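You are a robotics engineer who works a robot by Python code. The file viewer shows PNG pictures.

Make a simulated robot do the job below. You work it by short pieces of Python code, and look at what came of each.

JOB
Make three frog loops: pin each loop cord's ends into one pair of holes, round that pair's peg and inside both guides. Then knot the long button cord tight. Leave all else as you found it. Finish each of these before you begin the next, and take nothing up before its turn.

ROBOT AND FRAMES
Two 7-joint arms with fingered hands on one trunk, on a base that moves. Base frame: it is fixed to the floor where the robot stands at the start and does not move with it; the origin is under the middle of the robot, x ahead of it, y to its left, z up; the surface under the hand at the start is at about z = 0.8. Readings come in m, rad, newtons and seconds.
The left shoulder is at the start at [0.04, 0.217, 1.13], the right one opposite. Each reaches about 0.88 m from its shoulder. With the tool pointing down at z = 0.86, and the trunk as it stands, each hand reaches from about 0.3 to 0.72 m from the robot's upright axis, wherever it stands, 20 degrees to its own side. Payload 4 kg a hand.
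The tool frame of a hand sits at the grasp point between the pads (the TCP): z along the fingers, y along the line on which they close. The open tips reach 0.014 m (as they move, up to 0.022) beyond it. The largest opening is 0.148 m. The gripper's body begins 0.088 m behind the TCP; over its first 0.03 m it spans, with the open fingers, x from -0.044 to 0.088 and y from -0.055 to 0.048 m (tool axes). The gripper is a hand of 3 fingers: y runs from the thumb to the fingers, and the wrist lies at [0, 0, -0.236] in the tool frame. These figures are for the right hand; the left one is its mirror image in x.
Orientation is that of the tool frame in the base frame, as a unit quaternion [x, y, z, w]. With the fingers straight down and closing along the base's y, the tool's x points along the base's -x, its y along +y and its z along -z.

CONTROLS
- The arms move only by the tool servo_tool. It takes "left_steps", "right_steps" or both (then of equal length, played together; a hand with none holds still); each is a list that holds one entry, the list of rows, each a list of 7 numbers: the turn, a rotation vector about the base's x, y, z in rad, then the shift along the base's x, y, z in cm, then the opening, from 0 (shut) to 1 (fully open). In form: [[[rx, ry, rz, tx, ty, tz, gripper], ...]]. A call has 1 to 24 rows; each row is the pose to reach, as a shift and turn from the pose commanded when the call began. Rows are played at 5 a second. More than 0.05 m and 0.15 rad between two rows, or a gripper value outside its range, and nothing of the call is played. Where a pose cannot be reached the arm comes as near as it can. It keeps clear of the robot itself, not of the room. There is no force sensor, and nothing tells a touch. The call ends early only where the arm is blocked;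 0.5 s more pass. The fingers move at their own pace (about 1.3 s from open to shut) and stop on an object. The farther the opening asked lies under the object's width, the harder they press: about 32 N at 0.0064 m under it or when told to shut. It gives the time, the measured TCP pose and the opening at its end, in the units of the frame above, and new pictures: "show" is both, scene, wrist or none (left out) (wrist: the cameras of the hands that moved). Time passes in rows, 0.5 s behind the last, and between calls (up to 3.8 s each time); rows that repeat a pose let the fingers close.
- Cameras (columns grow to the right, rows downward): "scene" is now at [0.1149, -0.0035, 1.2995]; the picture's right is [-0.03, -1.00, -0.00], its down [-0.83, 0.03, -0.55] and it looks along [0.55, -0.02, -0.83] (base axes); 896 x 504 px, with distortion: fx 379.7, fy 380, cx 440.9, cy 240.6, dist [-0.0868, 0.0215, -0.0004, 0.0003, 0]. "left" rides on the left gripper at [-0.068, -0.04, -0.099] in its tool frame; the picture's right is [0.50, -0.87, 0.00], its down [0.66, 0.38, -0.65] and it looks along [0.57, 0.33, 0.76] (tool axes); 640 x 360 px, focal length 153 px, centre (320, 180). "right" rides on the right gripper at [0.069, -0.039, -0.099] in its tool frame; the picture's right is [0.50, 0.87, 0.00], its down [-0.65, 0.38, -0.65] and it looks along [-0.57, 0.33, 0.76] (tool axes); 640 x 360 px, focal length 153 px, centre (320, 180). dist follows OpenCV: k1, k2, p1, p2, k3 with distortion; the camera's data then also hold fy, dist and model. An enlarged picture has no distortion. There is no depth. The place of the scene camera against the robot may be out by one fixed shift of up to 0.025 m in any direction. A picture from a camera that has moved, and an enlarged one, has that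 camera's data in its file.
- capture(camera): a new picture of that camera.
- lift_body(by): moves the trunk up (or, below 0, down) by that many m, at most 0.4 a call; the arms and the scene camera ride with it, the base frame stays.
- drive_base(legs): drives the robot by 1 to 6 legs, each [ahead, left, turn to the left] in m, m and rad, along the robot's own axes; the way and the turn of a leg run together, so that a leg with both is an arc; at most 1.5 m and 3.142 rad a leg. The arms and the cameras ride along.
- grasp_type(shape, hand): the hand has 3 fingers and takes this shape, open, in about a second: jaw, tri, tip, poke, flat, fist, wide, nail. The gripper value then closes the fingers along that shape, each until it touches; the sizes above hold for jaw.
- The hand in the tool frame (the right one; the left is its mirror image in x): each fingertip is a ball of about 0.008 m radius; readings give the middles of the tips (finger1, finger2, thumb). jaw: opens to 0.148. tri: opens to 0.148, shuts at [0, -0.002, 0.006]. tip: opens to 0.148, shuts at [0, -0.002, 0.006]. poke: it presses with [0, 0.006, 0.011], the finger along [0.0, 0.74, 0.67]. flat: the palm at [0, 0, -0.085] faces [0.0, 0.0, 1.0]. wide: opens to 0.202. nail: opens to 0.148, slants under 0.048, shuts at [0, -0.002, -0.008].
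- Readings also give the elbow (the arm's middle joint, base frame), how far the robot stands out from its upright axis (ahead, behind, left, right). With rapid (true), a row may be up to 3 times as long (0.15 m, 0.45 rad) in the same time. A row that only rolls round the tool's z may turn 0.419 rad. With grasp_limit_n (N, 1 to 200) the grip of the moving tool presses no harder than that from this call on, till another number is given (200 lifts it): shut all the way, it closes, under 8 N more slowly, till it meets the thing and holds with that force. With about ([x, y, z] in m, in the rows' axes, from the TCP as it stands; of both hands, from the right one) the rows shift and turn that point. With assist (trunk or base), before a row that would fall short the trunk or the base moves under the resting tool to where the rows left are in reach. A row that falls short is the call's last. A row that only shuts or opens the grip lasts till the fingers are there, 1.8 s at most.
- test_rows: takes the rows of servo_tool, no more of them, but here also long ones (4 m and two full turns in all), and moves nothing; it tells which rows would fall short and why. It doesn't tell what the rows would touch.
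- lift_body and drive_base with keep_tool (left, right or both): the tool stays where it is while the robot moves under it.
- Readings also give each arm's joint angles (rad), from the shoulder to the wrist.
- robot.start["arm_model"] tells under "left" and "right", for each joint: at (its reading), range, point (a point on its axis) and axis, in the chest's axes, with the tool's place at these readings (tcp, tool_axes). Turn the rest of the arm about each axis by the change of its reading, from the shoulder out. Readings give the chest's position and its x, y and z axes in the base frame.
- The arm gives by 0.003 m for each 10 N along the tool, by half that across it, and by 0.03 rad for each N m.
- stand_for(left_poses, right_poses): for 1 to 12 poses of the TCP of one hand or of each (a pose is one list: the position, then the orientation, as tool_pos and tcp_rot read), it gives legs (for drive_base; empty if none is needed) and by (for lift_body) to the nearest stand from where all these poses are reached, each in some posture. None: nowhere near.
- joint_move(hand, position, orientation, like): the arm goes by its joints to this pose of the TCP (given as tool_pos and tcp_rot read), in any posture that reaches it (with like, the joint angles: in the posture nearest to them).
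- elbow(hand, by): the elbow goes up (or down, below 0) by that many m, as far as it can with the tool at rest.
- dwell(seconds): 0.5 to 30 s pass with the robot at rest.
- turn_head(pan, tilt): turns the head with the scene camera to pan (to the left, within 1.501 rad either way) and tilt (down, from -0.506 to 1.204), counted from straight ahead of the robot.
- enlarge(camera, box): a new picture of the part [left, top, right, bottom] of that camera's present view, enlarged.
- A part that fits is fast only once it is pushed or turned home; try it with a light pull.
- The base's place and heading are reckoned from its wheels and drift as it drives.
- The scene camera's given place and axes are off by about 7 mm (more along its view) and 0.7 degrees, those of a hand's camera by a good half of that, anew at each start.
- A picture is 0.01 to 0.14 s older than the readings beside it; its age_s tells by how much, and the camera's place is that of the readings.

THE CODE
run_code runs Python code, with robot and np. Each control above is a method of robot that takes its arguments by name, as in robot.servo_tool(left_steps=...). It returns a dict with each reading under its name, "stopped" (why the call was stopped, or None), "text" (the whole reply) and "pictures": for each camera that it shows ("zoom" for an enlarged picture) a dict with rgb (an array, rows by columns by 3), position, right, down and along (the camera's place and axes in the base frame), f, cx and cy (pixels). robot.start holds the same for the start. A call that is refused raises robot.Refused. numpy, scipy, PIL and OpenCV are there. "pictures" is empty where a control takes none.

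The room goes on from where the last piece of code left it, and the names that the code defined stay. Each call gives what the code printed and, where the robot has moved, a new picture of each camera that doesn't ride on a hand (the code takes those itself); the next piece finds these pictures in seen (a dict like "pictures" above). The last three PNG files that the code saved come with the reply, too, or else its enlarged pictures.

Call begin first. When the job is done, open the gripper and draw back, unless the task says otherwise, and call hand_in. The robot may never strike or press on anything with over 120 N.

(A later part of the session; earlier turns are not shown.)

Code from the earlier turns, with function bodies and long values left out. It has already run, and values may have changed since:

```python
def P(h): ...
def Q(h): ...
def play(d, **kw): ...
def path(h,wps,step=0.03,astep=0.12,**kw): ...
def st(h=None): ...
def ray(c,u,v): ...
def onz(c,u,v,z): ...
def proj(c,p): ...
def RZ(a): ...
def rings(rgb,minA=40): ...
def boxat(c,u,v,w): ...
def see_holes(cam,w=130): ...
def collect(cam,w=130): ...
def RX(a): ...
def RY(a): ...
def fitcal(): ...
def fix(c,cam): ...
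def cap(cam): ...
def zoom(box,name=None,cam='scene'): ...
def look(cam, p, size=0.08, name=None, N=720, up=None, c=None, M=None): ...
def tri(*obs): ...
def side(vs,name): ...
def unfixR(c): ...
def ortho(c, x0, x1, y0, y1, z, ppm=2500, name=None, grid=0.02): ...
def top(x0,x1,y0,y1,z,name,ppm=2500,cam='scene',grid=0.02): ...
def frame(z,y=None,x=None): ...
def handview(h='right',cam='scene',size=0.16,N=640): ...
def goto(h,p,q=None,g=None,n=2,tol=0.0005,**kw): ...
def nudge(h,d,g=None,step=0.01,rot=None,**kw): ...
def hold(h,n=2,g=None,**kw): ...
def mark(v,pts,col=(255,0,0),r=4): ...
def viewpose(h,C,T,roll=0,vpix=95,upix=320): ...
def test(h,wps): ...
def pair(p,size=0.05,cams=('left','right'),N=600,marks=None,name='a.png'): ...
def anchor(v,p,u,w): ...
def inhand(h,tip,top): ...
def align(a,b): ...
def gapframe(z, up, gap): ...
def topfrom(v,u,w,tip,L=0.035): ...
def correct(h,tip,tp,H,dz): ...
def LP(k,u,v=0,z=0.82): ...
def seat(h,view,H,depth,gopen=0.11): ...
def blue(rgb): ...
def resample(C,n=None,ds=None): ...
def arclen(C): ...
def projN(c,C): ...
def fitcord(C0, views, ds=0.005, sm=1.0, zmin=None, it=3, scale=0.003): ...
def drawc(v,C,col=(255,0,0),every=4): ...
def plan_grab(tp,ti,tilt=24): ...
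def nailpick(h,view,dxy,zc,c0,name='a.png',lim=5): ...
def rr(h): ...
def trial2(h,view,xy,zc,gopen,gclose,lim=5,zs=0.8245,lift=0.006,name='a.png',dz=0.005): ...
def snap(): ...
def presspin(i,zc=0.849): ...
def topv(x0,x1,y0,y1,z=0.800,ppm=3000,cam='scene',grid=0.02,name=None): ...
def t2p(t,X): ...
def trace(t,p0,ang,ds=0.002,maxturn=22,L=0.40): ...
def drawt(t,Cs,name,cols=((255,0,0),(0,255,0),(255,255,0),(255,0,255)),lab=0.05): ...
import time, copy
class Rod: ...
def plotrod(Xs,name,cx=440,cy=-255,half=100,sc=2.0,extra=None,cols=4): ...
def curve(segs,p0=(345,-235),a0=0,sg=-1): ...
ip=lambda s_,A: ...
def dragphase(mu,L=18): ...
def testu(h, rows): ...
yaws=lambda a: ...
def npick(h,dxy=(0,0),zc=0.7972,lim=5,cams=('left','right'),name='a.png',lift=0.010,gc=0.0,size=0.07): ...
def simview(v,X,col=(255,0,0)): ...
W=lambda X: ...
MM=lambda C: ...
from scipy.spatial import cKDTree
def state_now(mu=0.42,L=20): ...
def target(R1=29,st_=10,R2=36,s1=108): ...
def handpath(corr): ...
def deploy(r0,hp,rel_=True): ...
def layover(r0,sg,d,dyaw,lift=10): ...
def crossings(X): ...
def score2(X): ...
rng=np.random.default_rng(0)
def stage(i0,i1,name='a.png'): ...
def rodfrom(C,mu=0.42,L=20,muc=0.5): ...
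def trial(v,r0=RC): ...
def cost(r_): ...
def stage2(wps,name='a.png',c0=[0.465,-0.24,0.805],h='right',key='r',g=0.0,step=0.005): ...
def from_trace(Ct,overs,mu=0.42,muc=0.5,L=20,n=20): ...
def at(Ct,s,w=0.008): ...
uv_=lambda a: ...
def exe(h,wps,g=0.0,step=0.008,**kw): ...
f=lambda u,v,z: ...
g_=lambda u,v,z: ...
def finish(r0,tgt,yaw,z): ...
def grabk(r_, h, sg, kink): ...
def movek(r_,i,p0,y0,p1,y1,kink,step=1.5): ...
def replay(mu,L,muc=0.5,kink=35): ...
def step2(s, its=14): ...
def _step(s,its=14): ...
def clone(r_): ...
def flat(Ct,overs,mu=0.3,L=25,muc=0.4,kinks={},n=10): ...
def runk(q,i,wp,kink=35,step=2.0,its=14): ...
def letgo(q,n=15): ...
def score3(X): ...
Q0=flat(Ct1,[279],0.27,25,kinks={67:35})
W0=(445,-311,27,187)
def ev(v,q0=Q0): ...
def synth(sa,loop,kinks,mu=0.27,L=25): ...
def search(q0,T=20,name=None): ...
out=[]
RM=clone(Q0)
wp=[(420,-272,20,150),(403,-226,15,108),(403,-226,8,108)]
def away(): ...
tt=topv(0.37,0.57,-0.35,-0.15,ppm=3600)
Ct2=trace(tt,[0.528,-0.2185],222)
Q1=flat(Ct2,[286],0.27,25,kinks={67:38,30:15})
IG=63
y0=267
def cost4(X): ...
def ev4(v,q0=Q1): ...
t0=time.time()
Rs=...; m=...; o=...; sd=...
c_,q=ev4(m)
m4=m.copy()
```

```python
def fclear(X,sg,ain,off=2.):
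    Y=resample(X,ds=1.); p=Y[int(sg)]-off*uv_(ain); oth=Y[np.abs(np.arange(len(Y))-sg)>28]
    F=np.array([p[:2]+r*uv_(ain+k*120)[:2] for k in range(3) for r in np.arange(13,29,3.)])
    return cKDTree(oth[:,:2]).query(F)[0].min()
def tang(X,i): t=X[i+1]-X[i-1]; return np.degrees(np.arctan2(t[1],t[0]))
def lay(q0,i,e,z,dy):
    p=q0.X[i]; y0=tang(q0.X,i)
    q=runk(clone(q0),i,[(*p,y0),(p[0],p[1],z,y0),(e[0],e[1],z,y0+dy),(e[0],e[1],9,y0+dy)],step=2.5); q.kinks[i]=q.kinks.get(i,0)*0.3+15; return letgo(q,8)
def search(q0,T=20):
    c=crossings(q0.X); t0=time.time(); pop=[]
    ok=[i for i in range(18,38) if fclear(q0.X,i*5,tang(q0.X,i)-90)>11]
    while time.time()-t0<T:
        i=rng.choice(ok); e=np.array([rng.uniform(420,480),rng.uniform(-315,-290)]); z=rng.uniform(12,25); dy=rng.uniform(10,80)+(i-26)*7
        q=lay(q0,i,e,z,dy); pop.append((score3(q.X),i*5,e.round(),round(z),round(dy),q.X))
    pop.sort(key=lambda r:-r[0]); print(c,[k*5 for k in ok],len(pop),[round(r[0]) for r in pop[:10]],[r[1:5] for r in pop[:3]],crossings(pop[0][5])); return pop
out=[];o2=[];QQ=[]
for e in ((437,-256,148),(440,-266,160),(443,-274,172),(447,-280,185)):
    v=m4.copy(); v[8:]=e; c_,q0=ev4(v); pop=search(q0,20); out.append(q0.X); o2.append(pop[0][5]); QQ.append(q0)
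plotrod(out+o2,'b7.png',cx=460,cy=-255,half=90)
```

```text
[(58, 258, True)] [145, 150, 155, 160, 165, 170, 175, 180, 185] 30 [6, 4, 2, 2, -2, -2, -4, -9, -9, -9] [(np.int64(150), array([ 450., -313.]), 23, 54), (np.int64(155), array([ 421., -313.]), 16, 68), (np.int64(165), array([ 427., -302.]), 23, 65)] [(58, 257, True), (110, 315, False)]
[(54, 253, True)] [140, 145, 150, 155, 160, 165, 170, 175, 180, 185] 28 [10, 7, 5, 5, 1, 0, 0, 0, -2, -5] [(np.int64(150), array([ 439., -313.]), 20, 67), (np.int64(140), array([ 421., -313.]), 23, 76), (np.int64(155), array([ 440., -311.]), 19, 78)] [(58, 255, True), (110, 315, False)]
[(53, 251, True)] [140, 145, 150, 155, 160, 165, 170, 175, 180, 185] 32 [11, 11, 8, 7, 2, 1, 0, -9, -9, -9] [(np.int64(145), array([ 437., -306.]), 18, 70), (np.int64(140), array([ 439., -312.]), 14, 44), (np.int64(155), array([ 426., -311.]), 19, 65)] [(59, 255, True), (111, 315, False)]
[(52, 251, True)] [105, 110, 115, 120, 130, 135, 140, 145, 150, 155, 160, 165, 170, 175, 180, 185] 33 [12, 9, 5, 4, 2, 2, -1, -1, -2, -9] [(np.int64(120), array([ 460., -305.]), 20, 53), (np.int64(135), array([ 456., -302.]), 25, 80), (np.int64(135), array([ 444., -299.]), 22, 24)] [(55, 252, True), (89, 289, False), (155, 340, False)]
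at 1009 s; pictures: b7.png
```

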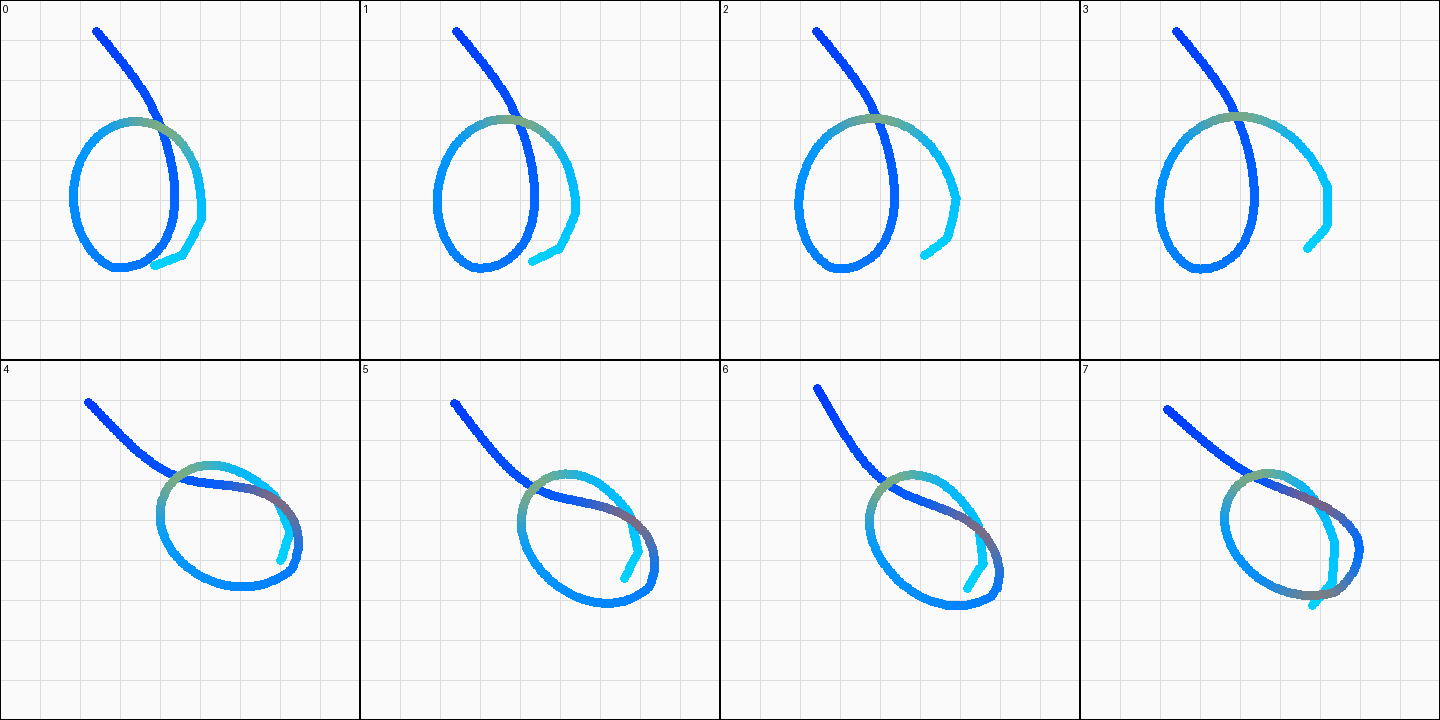

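```python
def cost5(X):
    c=sorted(crossings(X))
    if len(c)==1 and c[0][2]:
        Y=resample(X,ds=1.); return 3000+cKDTree(Y[150:c[0][1]-30,:2]).query(Y[0,:2])[0]*20
    if len(c)!=2 or c[0][2] or not c[1][2] or c[0][1]>c[1][1]: return 1e4
    Y=resample(X,ds=1.)
    return (c[0][0]-48)**2+(c[1][1]-298)**2+0.3*(c[1][0]-103)**2+0.5*max(0,Y[:,1].max()+190)**2
def ev5(v,ig,q0=Q1):
    y0=tang(q0.X,ig)
    q=runk(clone(q0),ig,[(*q0.X[ig],y0),v[:4],v[4:8],(v[8],v[9],10,v[10])],step=2.5); q.kinks[ig]=22; letgo(q,14); return cost5(q.X),q
best5={}
for ig,m in ((3,np.array([515,-205,25,265, 480,-190,30,345, 430,-218,400.])),(7,np.array([505,-220,20,255, 485,-200,25,330, 450,-212,390.]))):
    sd=np.array([10,10,8,15, 12,10,8,20, 10,10,20.]); t0=time.time()
    while time.time()-t0<38:
        V=m+sd*rng.standard_normal((12,11)); Rs=[ev5(v,ig) for v in V]; cs=np.array([r[0] for r in Rs]); o=np.argsort(cs)[:3]
        m=V[o].mean(0); sd=0.7*sd+0.3*V[o].std(0); print(ig,cs[o].round(),m.round(),round(time.time()-t0))
    best5[ig]=(m,sd,[Rs[k][1] for k in o]); print(sorted(crossings(best5[ig][2][0].X)))
plotrod([q.X for ig in best5 for q in best5[ig][2]],'b8.png',cx=460,cy=-235,half=90,cols=3)
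```

```text
3 [222. 235. 276.] [ 513. -210.   34.  272.  485. -196.   25.  340.  432. -227.  411.] 17
3 [245. 306. 319.] [ 516. -209.   40.  282.  476. -192.   27.  327.  434. -218.  410.] 36
3 [203. 233. 245.] [ 520. -213.   52.  290.  491. -195.   27.  334.  433. -210.  404.] 54
[(54, 261, False), (86, 291, True)]
7 [233. 414. 536.] [ 503. -224.   29.  266.  481. -194.   31.  327.  458. -214.  401.] 21
7 [180. 235. 286.] [ 495. -234.   28.  266.  490. -200.   39.  311.  455. -210.  413.] 43
[(56, 263, False), (89, 293, True)]
at 1009 s; pictures: b8.png
```

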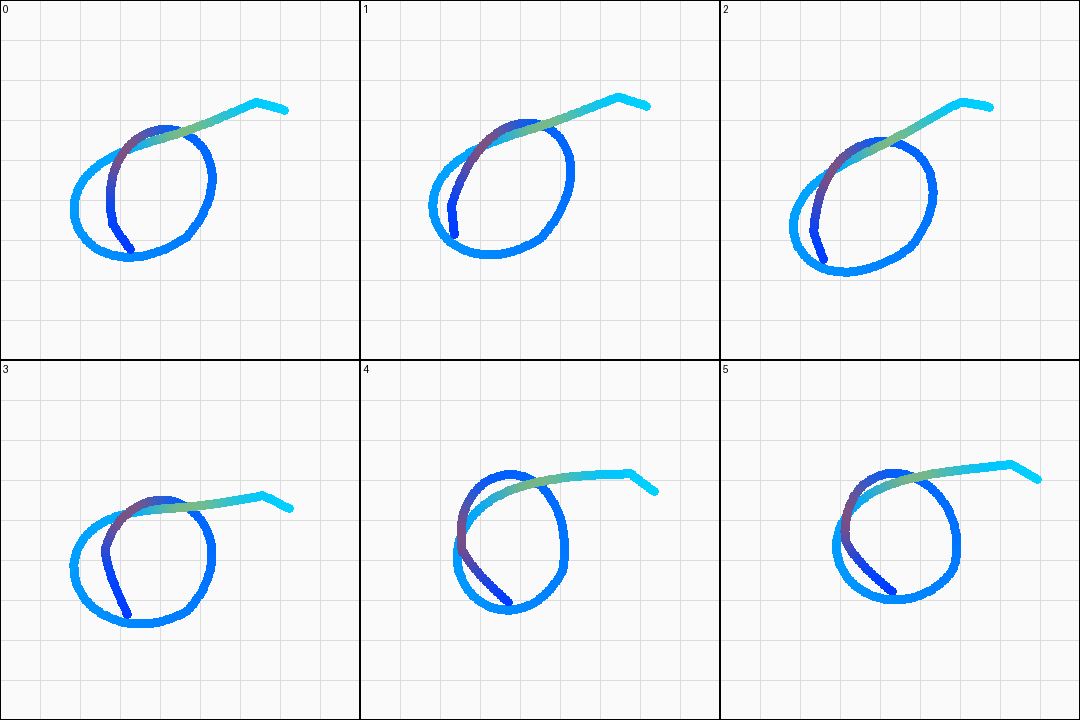

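```python
def score6(X):
    c=sorted(crossings(X))
    if len(c)!=3 or [k[2] for k in c]!=[True,False,True] or not(c[0][1]<c[1][1]<c[2][1]): return -50
    Y=resample(X,ds=1.); gap=cKDTree(Y[c[2][0]:,:2]).query(Y[10,:2])[0]
    return min(c[0][0],40)*0.5+gap+min(0,310-c[2][1])
def search6(q0,T=25):
    c=sorted(crossings(q0.X)); t0=time.time(); pop=[]
    ok=[i for i in range(26,48) if fclear(q0.X,i*5,tang(q0.X,i)-90)>9.5]
    while time.time()-t0<T:
        i=rng.choice(ok); ang=tang(q0.X,i)-90+rng.uniform(-50,50); d=rng.uniform(20,55); e=q0.X[i]+d*uv_(ang); z=rng.uniform(12,28); dy=rng.uniform(-45,45)
        q=lay(q0,i,e,z,dy); pop.append((score6(q.X),int(i*5),(e-q0.X[i])[:2].round(),round(z),round(dy),q.X))
    pop.sort(key=lambda r:-r[0]); print(c,[k*5 for k in ok],len(pop),[round(r[0]) for r in pop],[r[1:5] for r in pop[:4]],sorted(crossings(pop[0][5]))); return pop
out=[]
for q0 in (best5[3][2][0],best5[3][2][1],best5[7][2][0]):
    pop=search6(q0); out+=[q0.X]+[r[5] for r in pop[:3]]
plotrod(out,'b9.png',cx=470,cy=-235,half=80)
```

```text
[(54, 261, False), (86, 291, True)] [130, 135, 140, 145, 150, 155, 160, 165] 34 [13, 12, 7, 7, 6, 6, 5, 5, 5, 5, -50, -50, -50, -50, -50, -50, -50, -50, -50, -50, -50, -50, -50, -50, -50, -50, -50, -50, -50, -50, -50, -50, -50, -50] [(165, array([ 39., -19.]), 23, 38), (155, array([ 40., -11.]), 27, 11), (150, array([47., 18.]), 17, 17), (150, array([19., 16.]), 21, -19)] [(17, 222, True), (52, 259, False), (92, 297, True)]
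[(48, 259, False), (82, 290, True)] [130, 135, 140, 145, 150, 155, 160, 165, 170, 175, 180, 185] 39 [19, 12, 12, 8, 6, 6, 6, 5, 5, 5, 5, 5, 5, 4, -50, -50, -50, -50, -50, -50, -50, -50, -50, -50, -50, -50, -50, -50, -50, -50, -50, -50, -50, -50, -50, -50, -50, -50, -50] [(185, array([ 40., -22.]), 22, -43), (175, array([ 25., -10.]), 27, -39), (170, array([ 34., -17.]), 22, -30), (185, array([25., -2.]), 14, -6)] [(22, 230, True), (49, 259, False), (82, 291, True)]
[(56, 263, False), (89, 293, True)] [130, 135, 140, 145, 150, 155, 160, 165, 170] 40 [17, 14, 9, 9, 8, 8, 8, 8, 7, 7, 7, 7, 7, 7, 6, 6, 6, 6, 6, 6, 5, -50, -50, -50, -50, -50, -50, -50, -50, -50, -50, -50, -50, -50, -50, -50, -50, -50, -50, -50] [(170, array([ 46., -20.]), 20, -9), (160, array([ 44., -17.]), 25, 17), (160, array([ 33., -14.]), 16, -15), (145, array([35., 16.]), 13, -33)] [(20, 222, True), (54, 260, False), (94, 298, True)]
at 1009 s; pictures: b9.png
```

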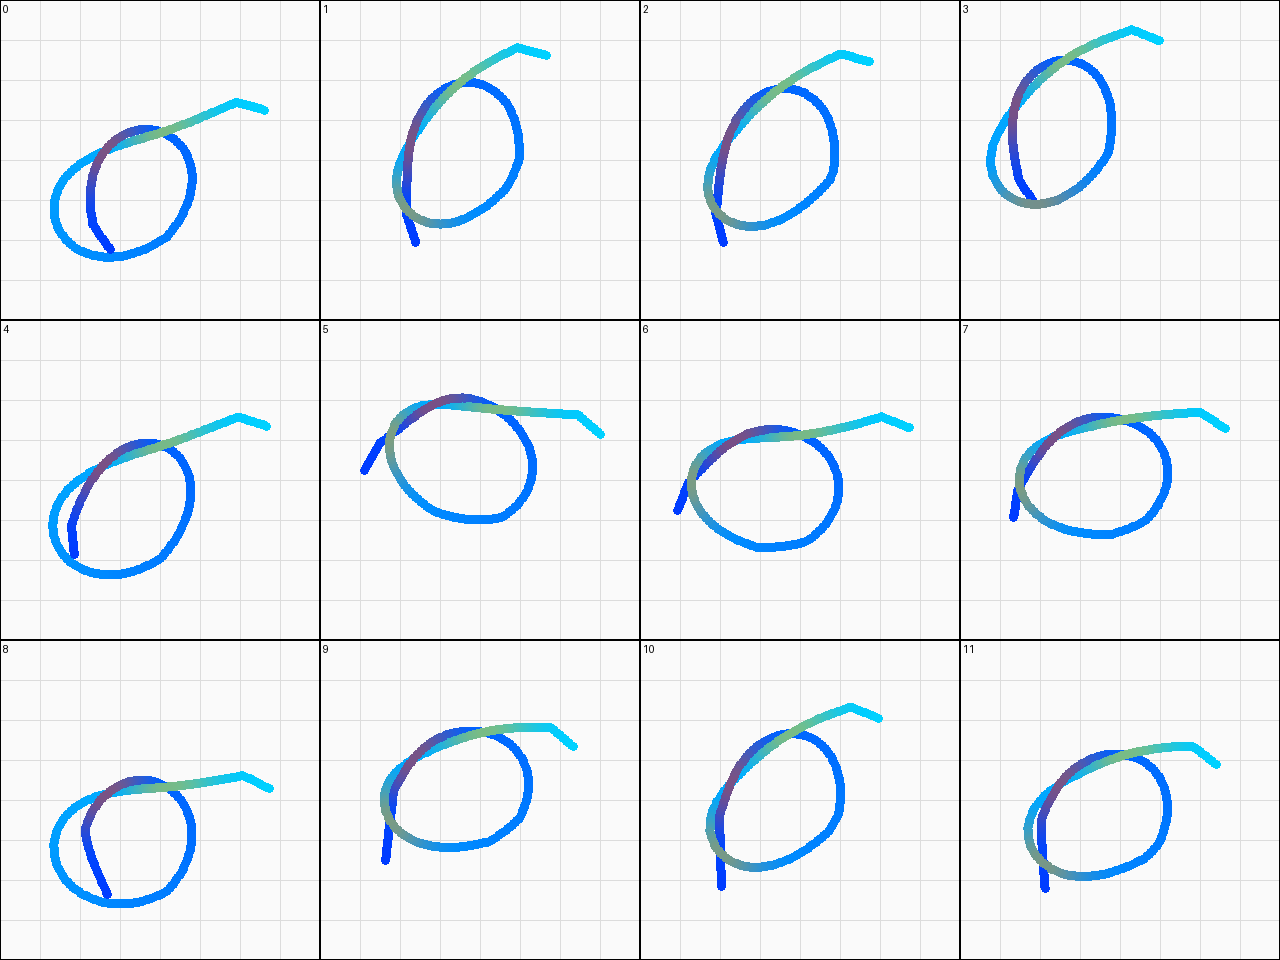

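```python
def cost5(X):
    c=sorted(crossings(X))
    if len(c)==1 and c[0][2]:
        Y=resample(X,ds=1.); return 3000+cKDTree(Y[150:c[0][1]-30,:2]).query(Y[0,:2])[0]*20
    if len(c)!=2 or c[0][2] or not c[1][2] or c[0][1]>c[1][1]: return 1e4
    Y=resample(X,ds=1.)
    return (c[0][0]-68)**2+2*max(0,c[1][1]-300)**2+(c[1][0]-105)**2+0.5*max(0,Y[:,1].max()+200)**2
def ev5(v,ig,q0=Q1):
    y0=tang(q0.X,ig)
    q=runk(clone(q0),ig,[(*q0.X[ig],y0),v[:4],v[4:8],v[8:12],(v[12],v[13],10,v[14])],step=3.0,its=12); q.kinks[ig]=22; letgo(q,14); return cost5(q.X),q
m=np.array([520,-240,45,235, 520,-215,55,290, 485,-205,35,345, 440,-230,430.]); sd=np.array([12,15,15,20, 12,12,12,15, 12,10,8,20, 10,10,20.])
def cem(T,ig=3):
    global m,sd,Rs,o
    t0=time.time()
    while time.time()-t0<T:
        V=m+sd*rng.standard_normal((12,len(m))); Rs=[ev5(v,ig) for v in V]; cs=np.array([r[0] for r in Rs]); o=np.argsort(cs)[:3]
        m=V[o].mean(0); sd=0.75*sd+0.25*V[o].std(0); print(cs[o].round(),m.round().tolist(),sorted(crossings(Rs[o[0]][1].X)),round(time.time()-t0))
cem(110)
plotrod([Rs[k][1].X for k in o]+[ev5(m,3)[1].X],'c1.png',cx=460,cy=-235,half=90)
```

```text
[1083. 1131. 1570.] [521.0, -247.0, 40.0, 243.0, 508.0, -210.0, 49.0, 280.0, 486.0, -207.0, 35.0, 345.0, 439.0, -226.0, 415.0] [(42, 250, False), (86, 288, True)] 19
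[679. 914. 946.] [515.0, -246.0, 34.0, 247.0, 512.0, -211.0, 52.0, 297.0, 482.0, -210.0, 41.0, 351.0, 439.0, -223.0, 419.0] [(52, 256, False), (87, 288, True)] 37
[384. 439. 481.] [521.0, -248.0, 17.0, 261.0, 515.0, -206.0, 58.0, 298.0, 483.0, -208.0, 40.0, 365.0, 439.0, -221.0, 431.0] [(58, 259, False), (91, 290, True)] 56
[251. 413. 487.] [524.0, -242.0, 17.0, 277.0, 523.0, -208.0, 57.0, 291.0, 476.0, -208.0, 44.0, 368.0, 439.0, -221.0, 439.0] [(57, 247, False), (97, 282, True)] 76
[442. 462. 496.] [517.0, -235.0, 24.0, 267.0, 521.0, -212.0, 56.0, 302.0, 478.0, -211.0, 46.0, 360.0, 440.0, -218.0, 441.0] [(49, 241, False), (99, 285, True)] 98
[343. 345. 358.] [518.0, -235.0, 13.0, 273.0, 515.0, -214.0, 65.0, 303.0, 474.0, -219.0, 47.0, 358.0, 443.0, -216.0, 446.0] [(52, 245, False), (100, 286, True)] 119
at 1009 s; pictures: c1.png
```

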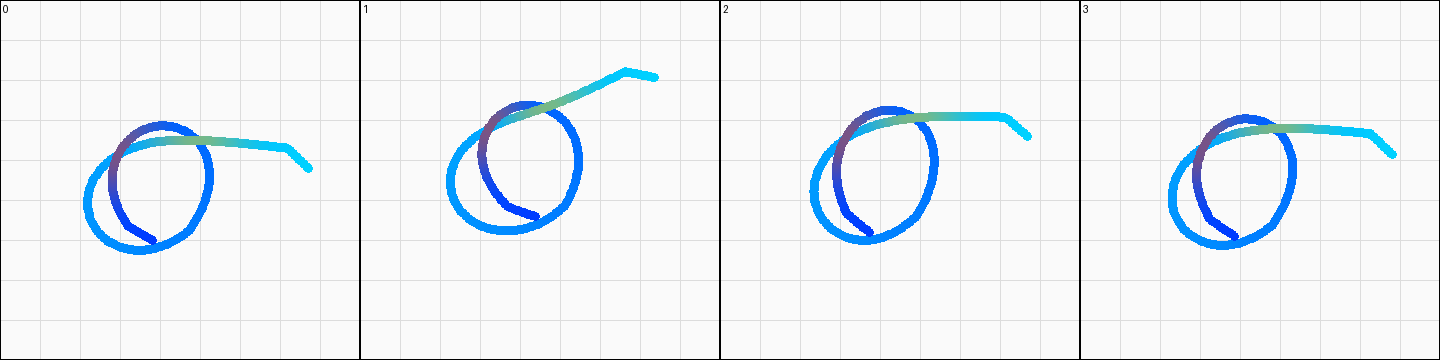

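```python
def lay(q0,i,e,z,dy,kk=35):
    p=q0.X[i]; y0=tang(q0.X,i)
    q=runk(clone(q0),i,[(*p,y0),(p[0],p[1],z,y0),(e[0],e[1],z,y0+dy),(e[0],e[1],9,y0+dy)],kink=kk,step=2.5); q.kinks[i]=q.kinks.get(i,0)*0.3+15*np.sign(kk); return letgo(q,8)
def search6(q0,T=25,thr=9.0):
    c=sorted(crossings(q0.X)); t0=time.time(); pop=[]
    ok=[(i,sg) for i in range(24,50) for sg in(1,-1) if fclear(q0.X,i*5,tang(q0.X,i)-90*sg)>thr]
    while time.time()-t0<T:
        i,sg=ok[rng.integers(len(ok))]; ang=tang(q0.X,i)-90+rng.uniform(-80,30); d=rng.uniform(20,55); e=q0.X[i]+d*uv_(ang); z=rng.uniform(18,40); dy=rng.uniform(-50,50)
        q=lay(q0,i,e,z,dy,35*sg); pop.append((score6(q.X),int(i*5*sg),(e-q0.X[i])[:2].round().tolist(),round(z),round(dy),q.X))
    pop.sort(key=lambda r:-r[0]); print(c,[k*5*sg for k,sg in ok],len(pop),[round(r[0]) for r in pop if r[0]>0],[r[1:5] for r in pop[:4]],sorted(crossings(pop[0][5]))); return pop
out=[]; S2=[Rs[k][1] for k in o]; m5=m.copy()
for q0 in S2[:3:2]:
    pop=search6(q0,45); out+=[q0.X]+[r[5] for r in pop[:3]]
plotrod(out,'c2.png',cx=470,cy=-235,half=80)
```

```text
[(52, 245, False), (100, 286, True)] [135, 140, 145, 150, 155, 160] 50 [29, 24, 22, 21, 20, 19, 19, 17, 16, 16, 16, 15, 15, 15, 14, 14, 13, 11, 10, 10, 10, 8, 7, 7, 7, 7, 7, 6, 6, 5, 5, 5, 5, 5, 5, 5, 5, 5, 5] [(160, [40.0, -18.0], 30, -18), (155, [23.0, -21.0], 32, -15), (145, [52.0, 2.0], 37, -13), (140, [47.0, -9.0], 19, -6)] [(29, 219, True), (58, 249, False), (97, 287, True)]
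[(53, 249, False), (95, 286, True)] [130, 135, 140, 145, 150, 155, 160, 165] 54 [30, 24, 23, 21, 20, 19, 18, 17, 17, 16, 16, 15, 13, 13, 11, 11, 11, 10, 10, 9, 8, 7, 6, 6, 5, 5, 5, 5, 5, 5, 5, 5, 5] [(165, [26.0, -28.0], 23, -23), (155, [33.0, -28.0], 30, 19), (155, [48.0, -20.0], 30, 35), (145, [50.0, 1.0], 24, -34)] [(30, 223, True), (58, 254, False), (98, 291, True)]
at 1009 s; pictures: c2.png
```

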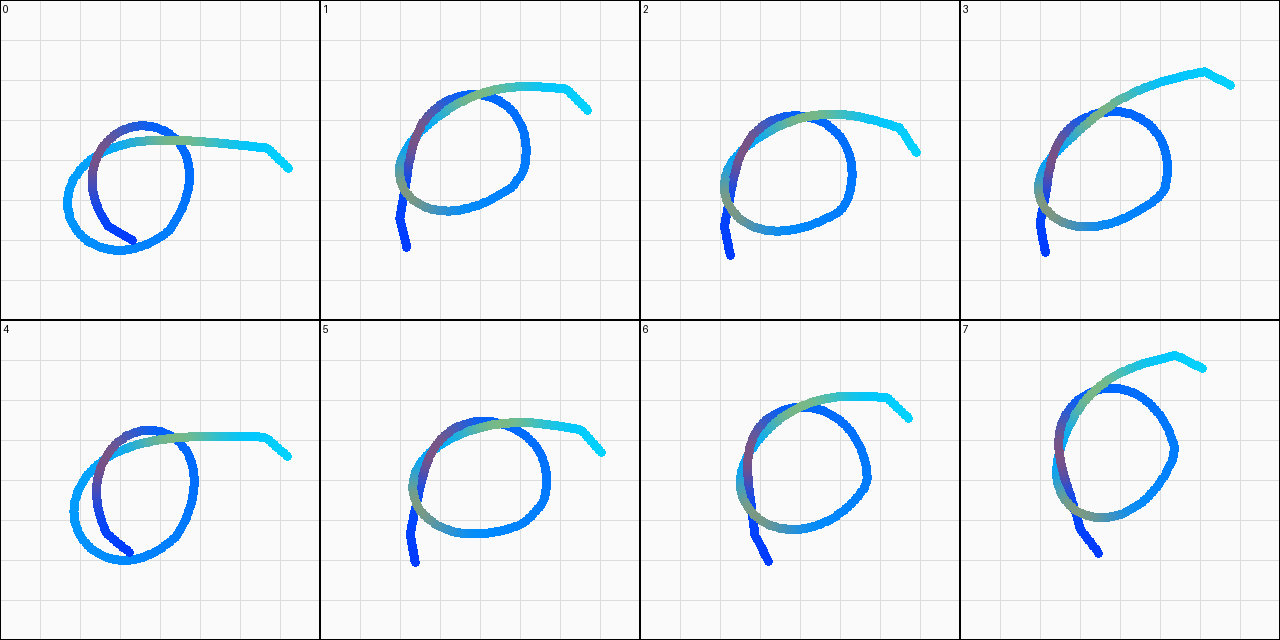

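```python
def approach(h,p2,ain,a,off=0.003,g=0.09,name='a.png',zh=0.87,cams=('left','right')):
    pp=np.r_[p2[:2],0]-off*uv_(ain)
    path(h,[(pp+[0,0,zh],yaws(a),g)],step=0.02); goto(h,pp+[0,0,0.825],yaws(a),g,step=0.012)
    goto(h,pp+[0,0,0.807],yaws(a),step=0.006); print(P(h),pp)
    pair(np.r_[p2[:2],0.802],0.07,cams,N=520,name=name)
p2,th=at(Ct2,0.0145); print(p2,th); th%=360
approach('right',p2,th-90,th-240,name='c3.png')
```

```text
[ 0.5234 -0.222 ] -138.99999523992173
[ 0.5254 -0.2255  0.8072] [ 0.5253 -0.2243  0.    ]
at 1017 s; pictures: scene, c3.png
```

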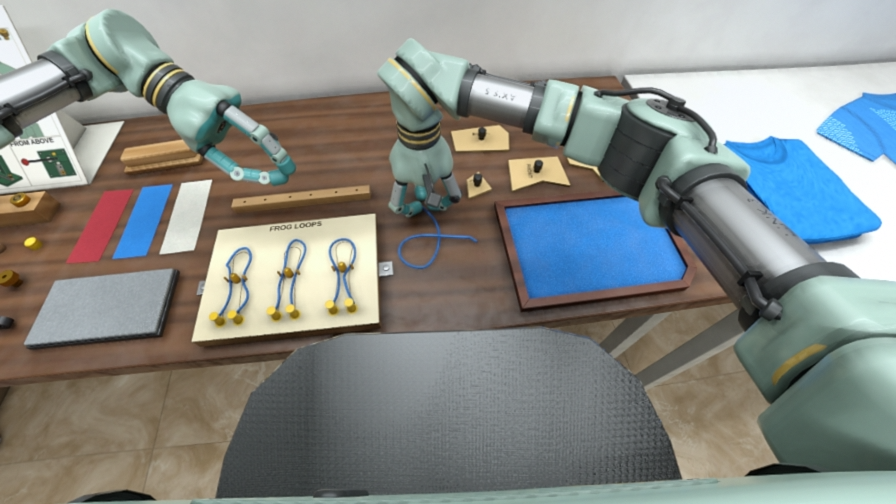

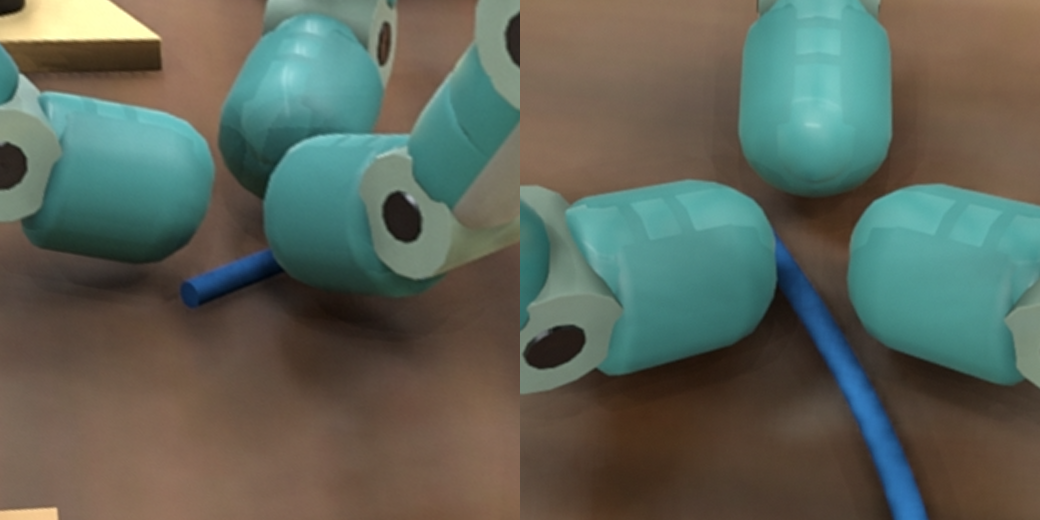

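```python
npick('right',(-0.0005,0.0012),lim=4,name='c4.png',size=0.09)
```

```text
down [ 0.5257 -0.224   0.7987]
shut [ 0.5263 -0.2245  0.8   ] [[0.0075, 0.0036, -0.007], [-0.0062, 0.0044, -0.0086], [-0.0001, -0.0065, -0.0069]]
lift [ 0.5236 -0.2256  0.807 ] [[0.0078, 0.0053, -0.007], [-0.0062, 0.0044, -0.0086], [0.0001, -0.0075, -0.0071]]
at 1022 s; pictures: scene, c4.png
```

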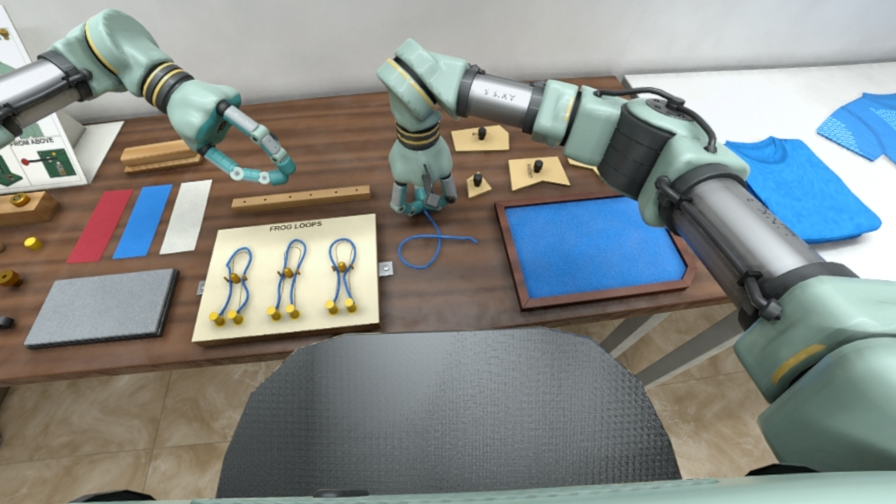

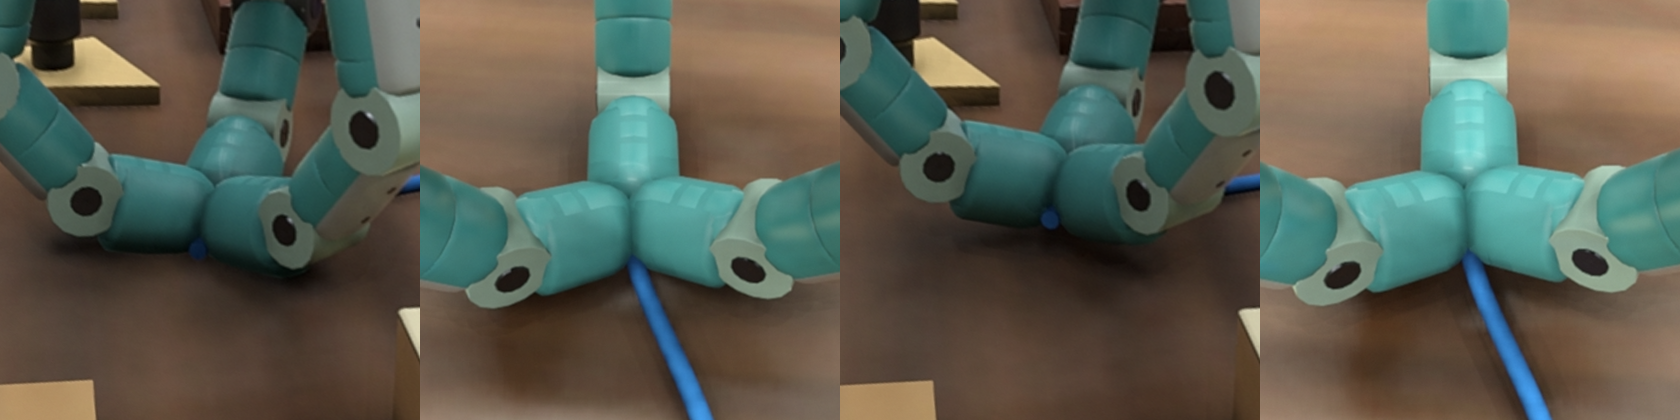

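```python
YOFF=-240; RM=clone(Q1); IG=3; WL=[(*Q1.X[3],tang(Q1.X,3)%360)]
def stage3(wps,name,c0=[0.465,-0.235,0.81],h='right',step=0.004,size=0.18):
    exe(h,wps,step=step); runk(RM,IG,[WL[-1]]+list(wps)); WL.extend(wps)
    global VS
    VS=[look(c,c0,size,N=600,up=np.array([1.,0,0]) if c!='left' else None) for c in('scene','right','left')]
    side([simview(v,RM.X) for v in VS],name); print(P(h),sorted(crossings(RM.X)))
print(WL,m5.round())
stage3([(519,-233,14,262),(514,-214,60,300)],'c5.png')
```

```text
[(np.float64(522.716303591215), np.float64(-222.70774600403672), np.float64(1.9747097906335072), np.float64(220.2812081158571))] [ 518. -235.   13.  273.  515. -214.   65.  303.  474. -219.   47.  358.  443. -216.  446.]
[ 0.5154 -0.2134  0.8566] [(94, 283, True)]
at 1026 s; pictures: scene, c5.png
```

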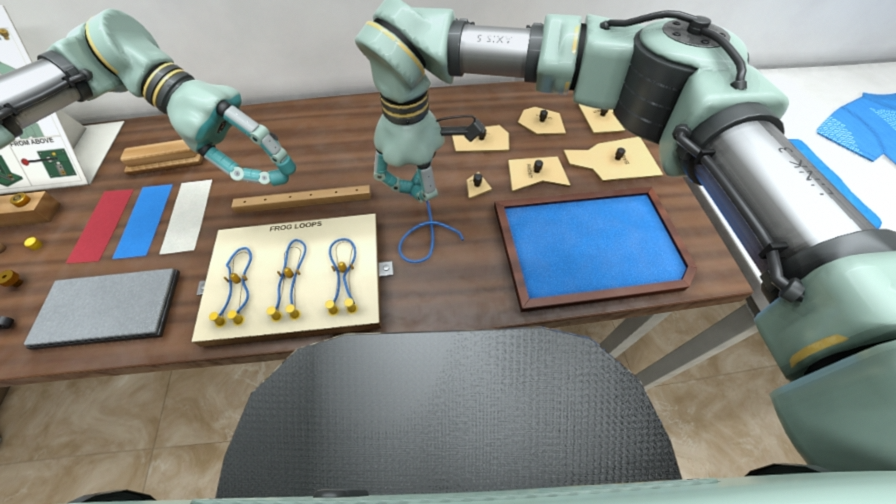

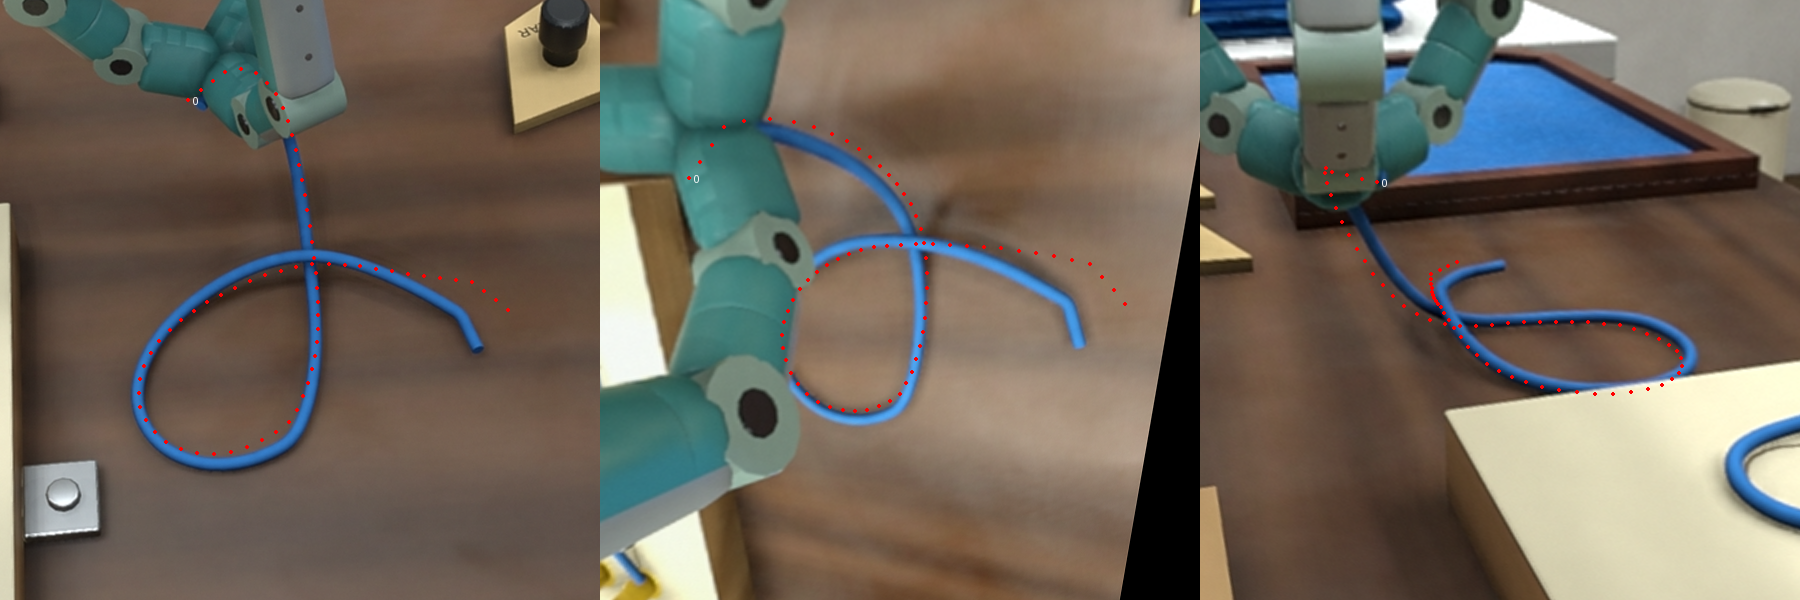

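```python
stage3([(514,-214,69,305),(476,-216,48,358)],'c6.png')
```

```text
[ 0.4764 -0.2149  0.8438] [(16, 260, False), (101, 282, True)]
at 1030 s; pictures: scene, c6.png
```

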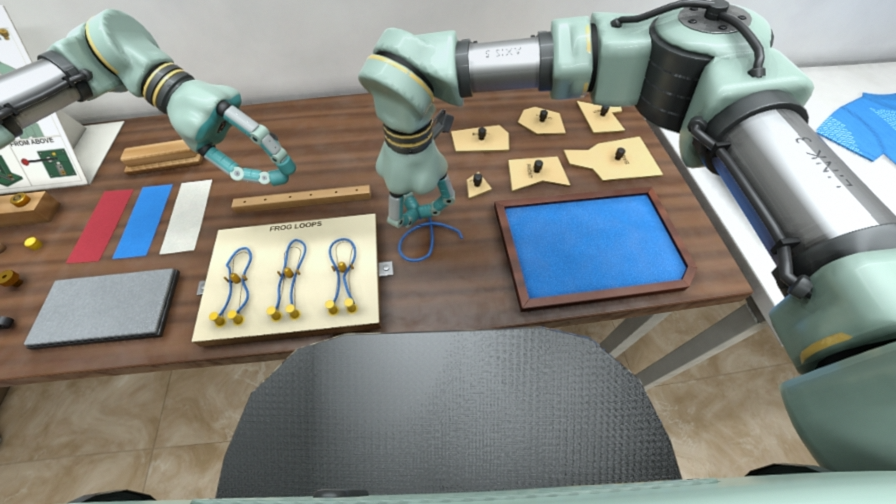

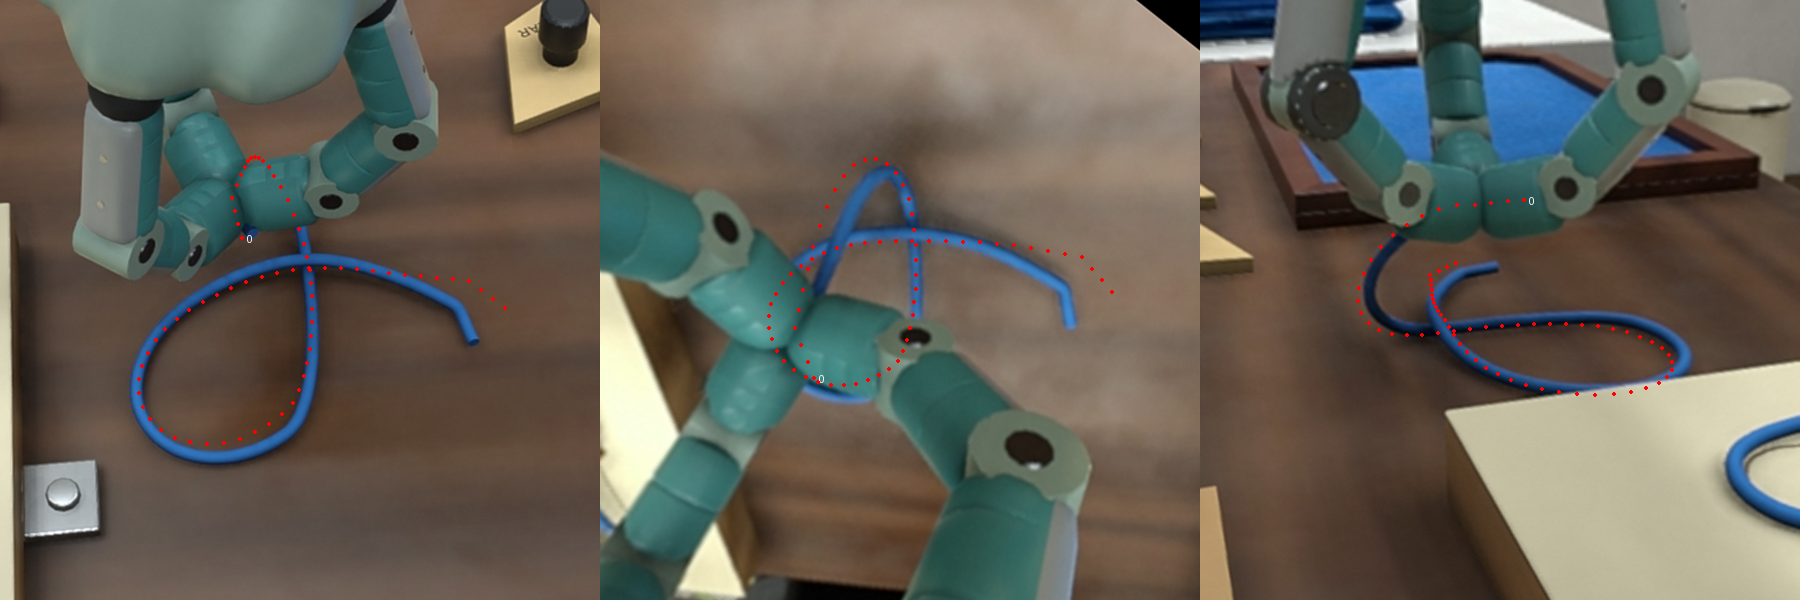

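```python
stage3([(459,-212,29,400),(443,-213,12,440)],'c7.png')
```

```text
[ 0.4407 -0.2134  0.8087] [(46, 240, False), (101, 283, True)]
at 1033 s; pictures: scene, c7.png
```

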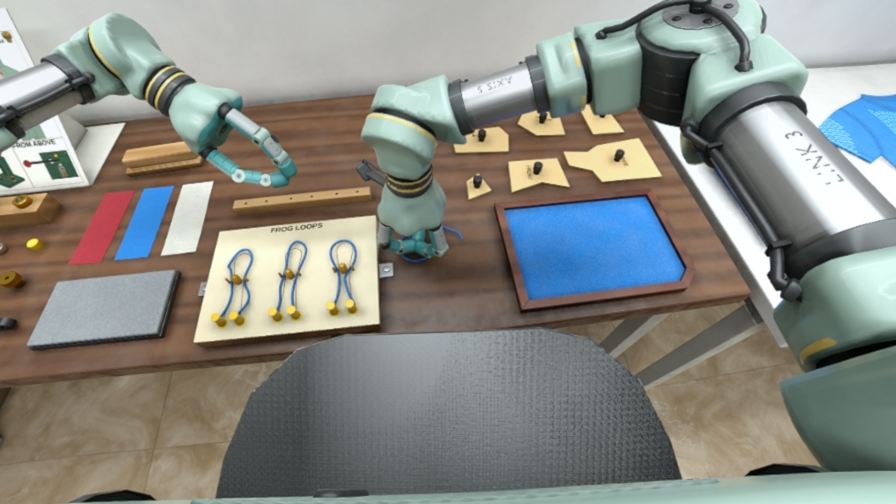

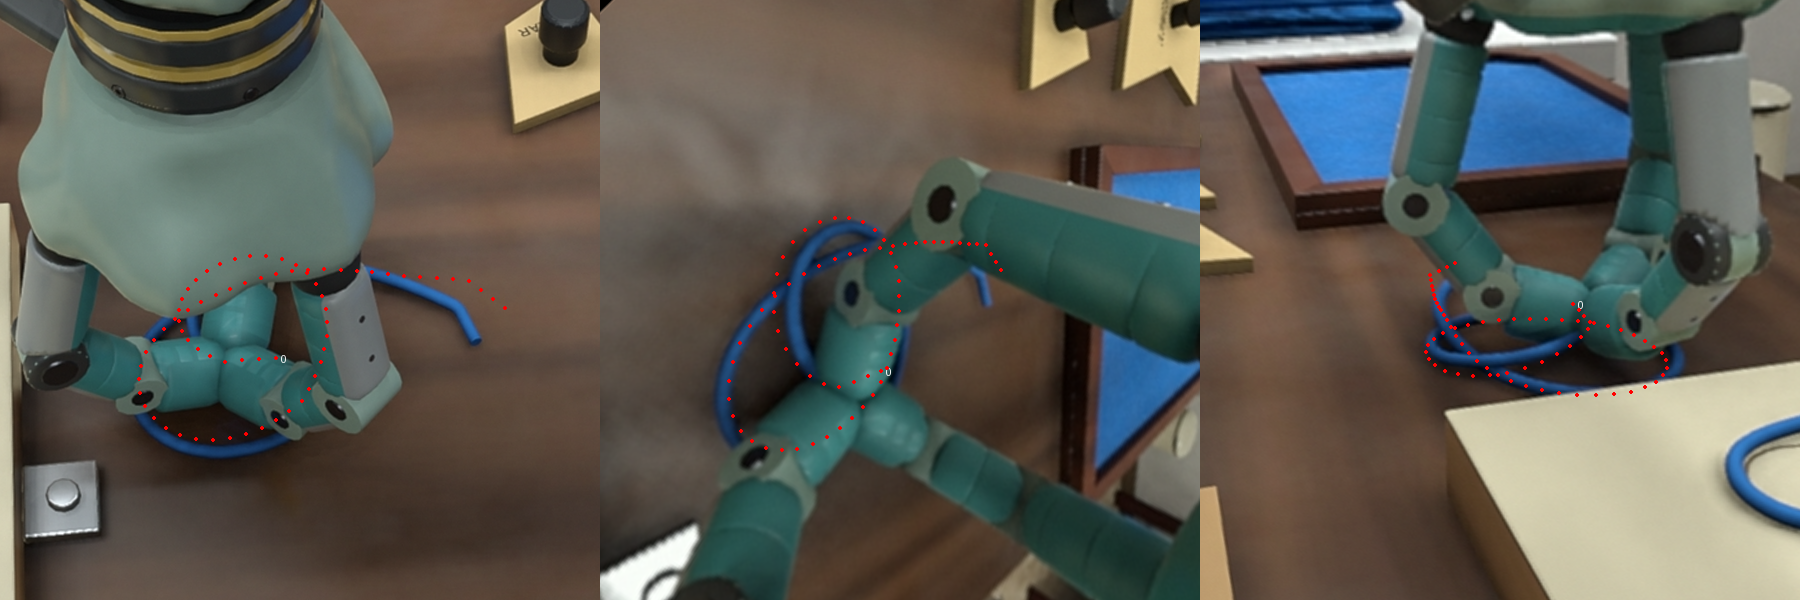

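```python
nudge('right',[0,0,-0.003],step=0.001)
path('right',[(None,None,0.03,2),(None,None,0.08,3)]); hold('right',2)
v1=look('left',[0.45,-0.22,0.805],0.11,N=600)
nudge('right',[0,0,0.012],step=0.003); nudge('right',[0,0,0.035],step=0.01)
v2=look('left',[0.45,-0.22,0.805],0.11,N=600); side([v1,v2],'c8.png')
path('right',[([0.43,-0.30,0.90],yaws(120),0.08)],step=0.025); away()
tt=topv(0.38,0.54,-0.32,-0.16,ppm=4500,name='c9.png')
```

```text
at 1045 s; pictures: scene, c8.png, c9.png
```

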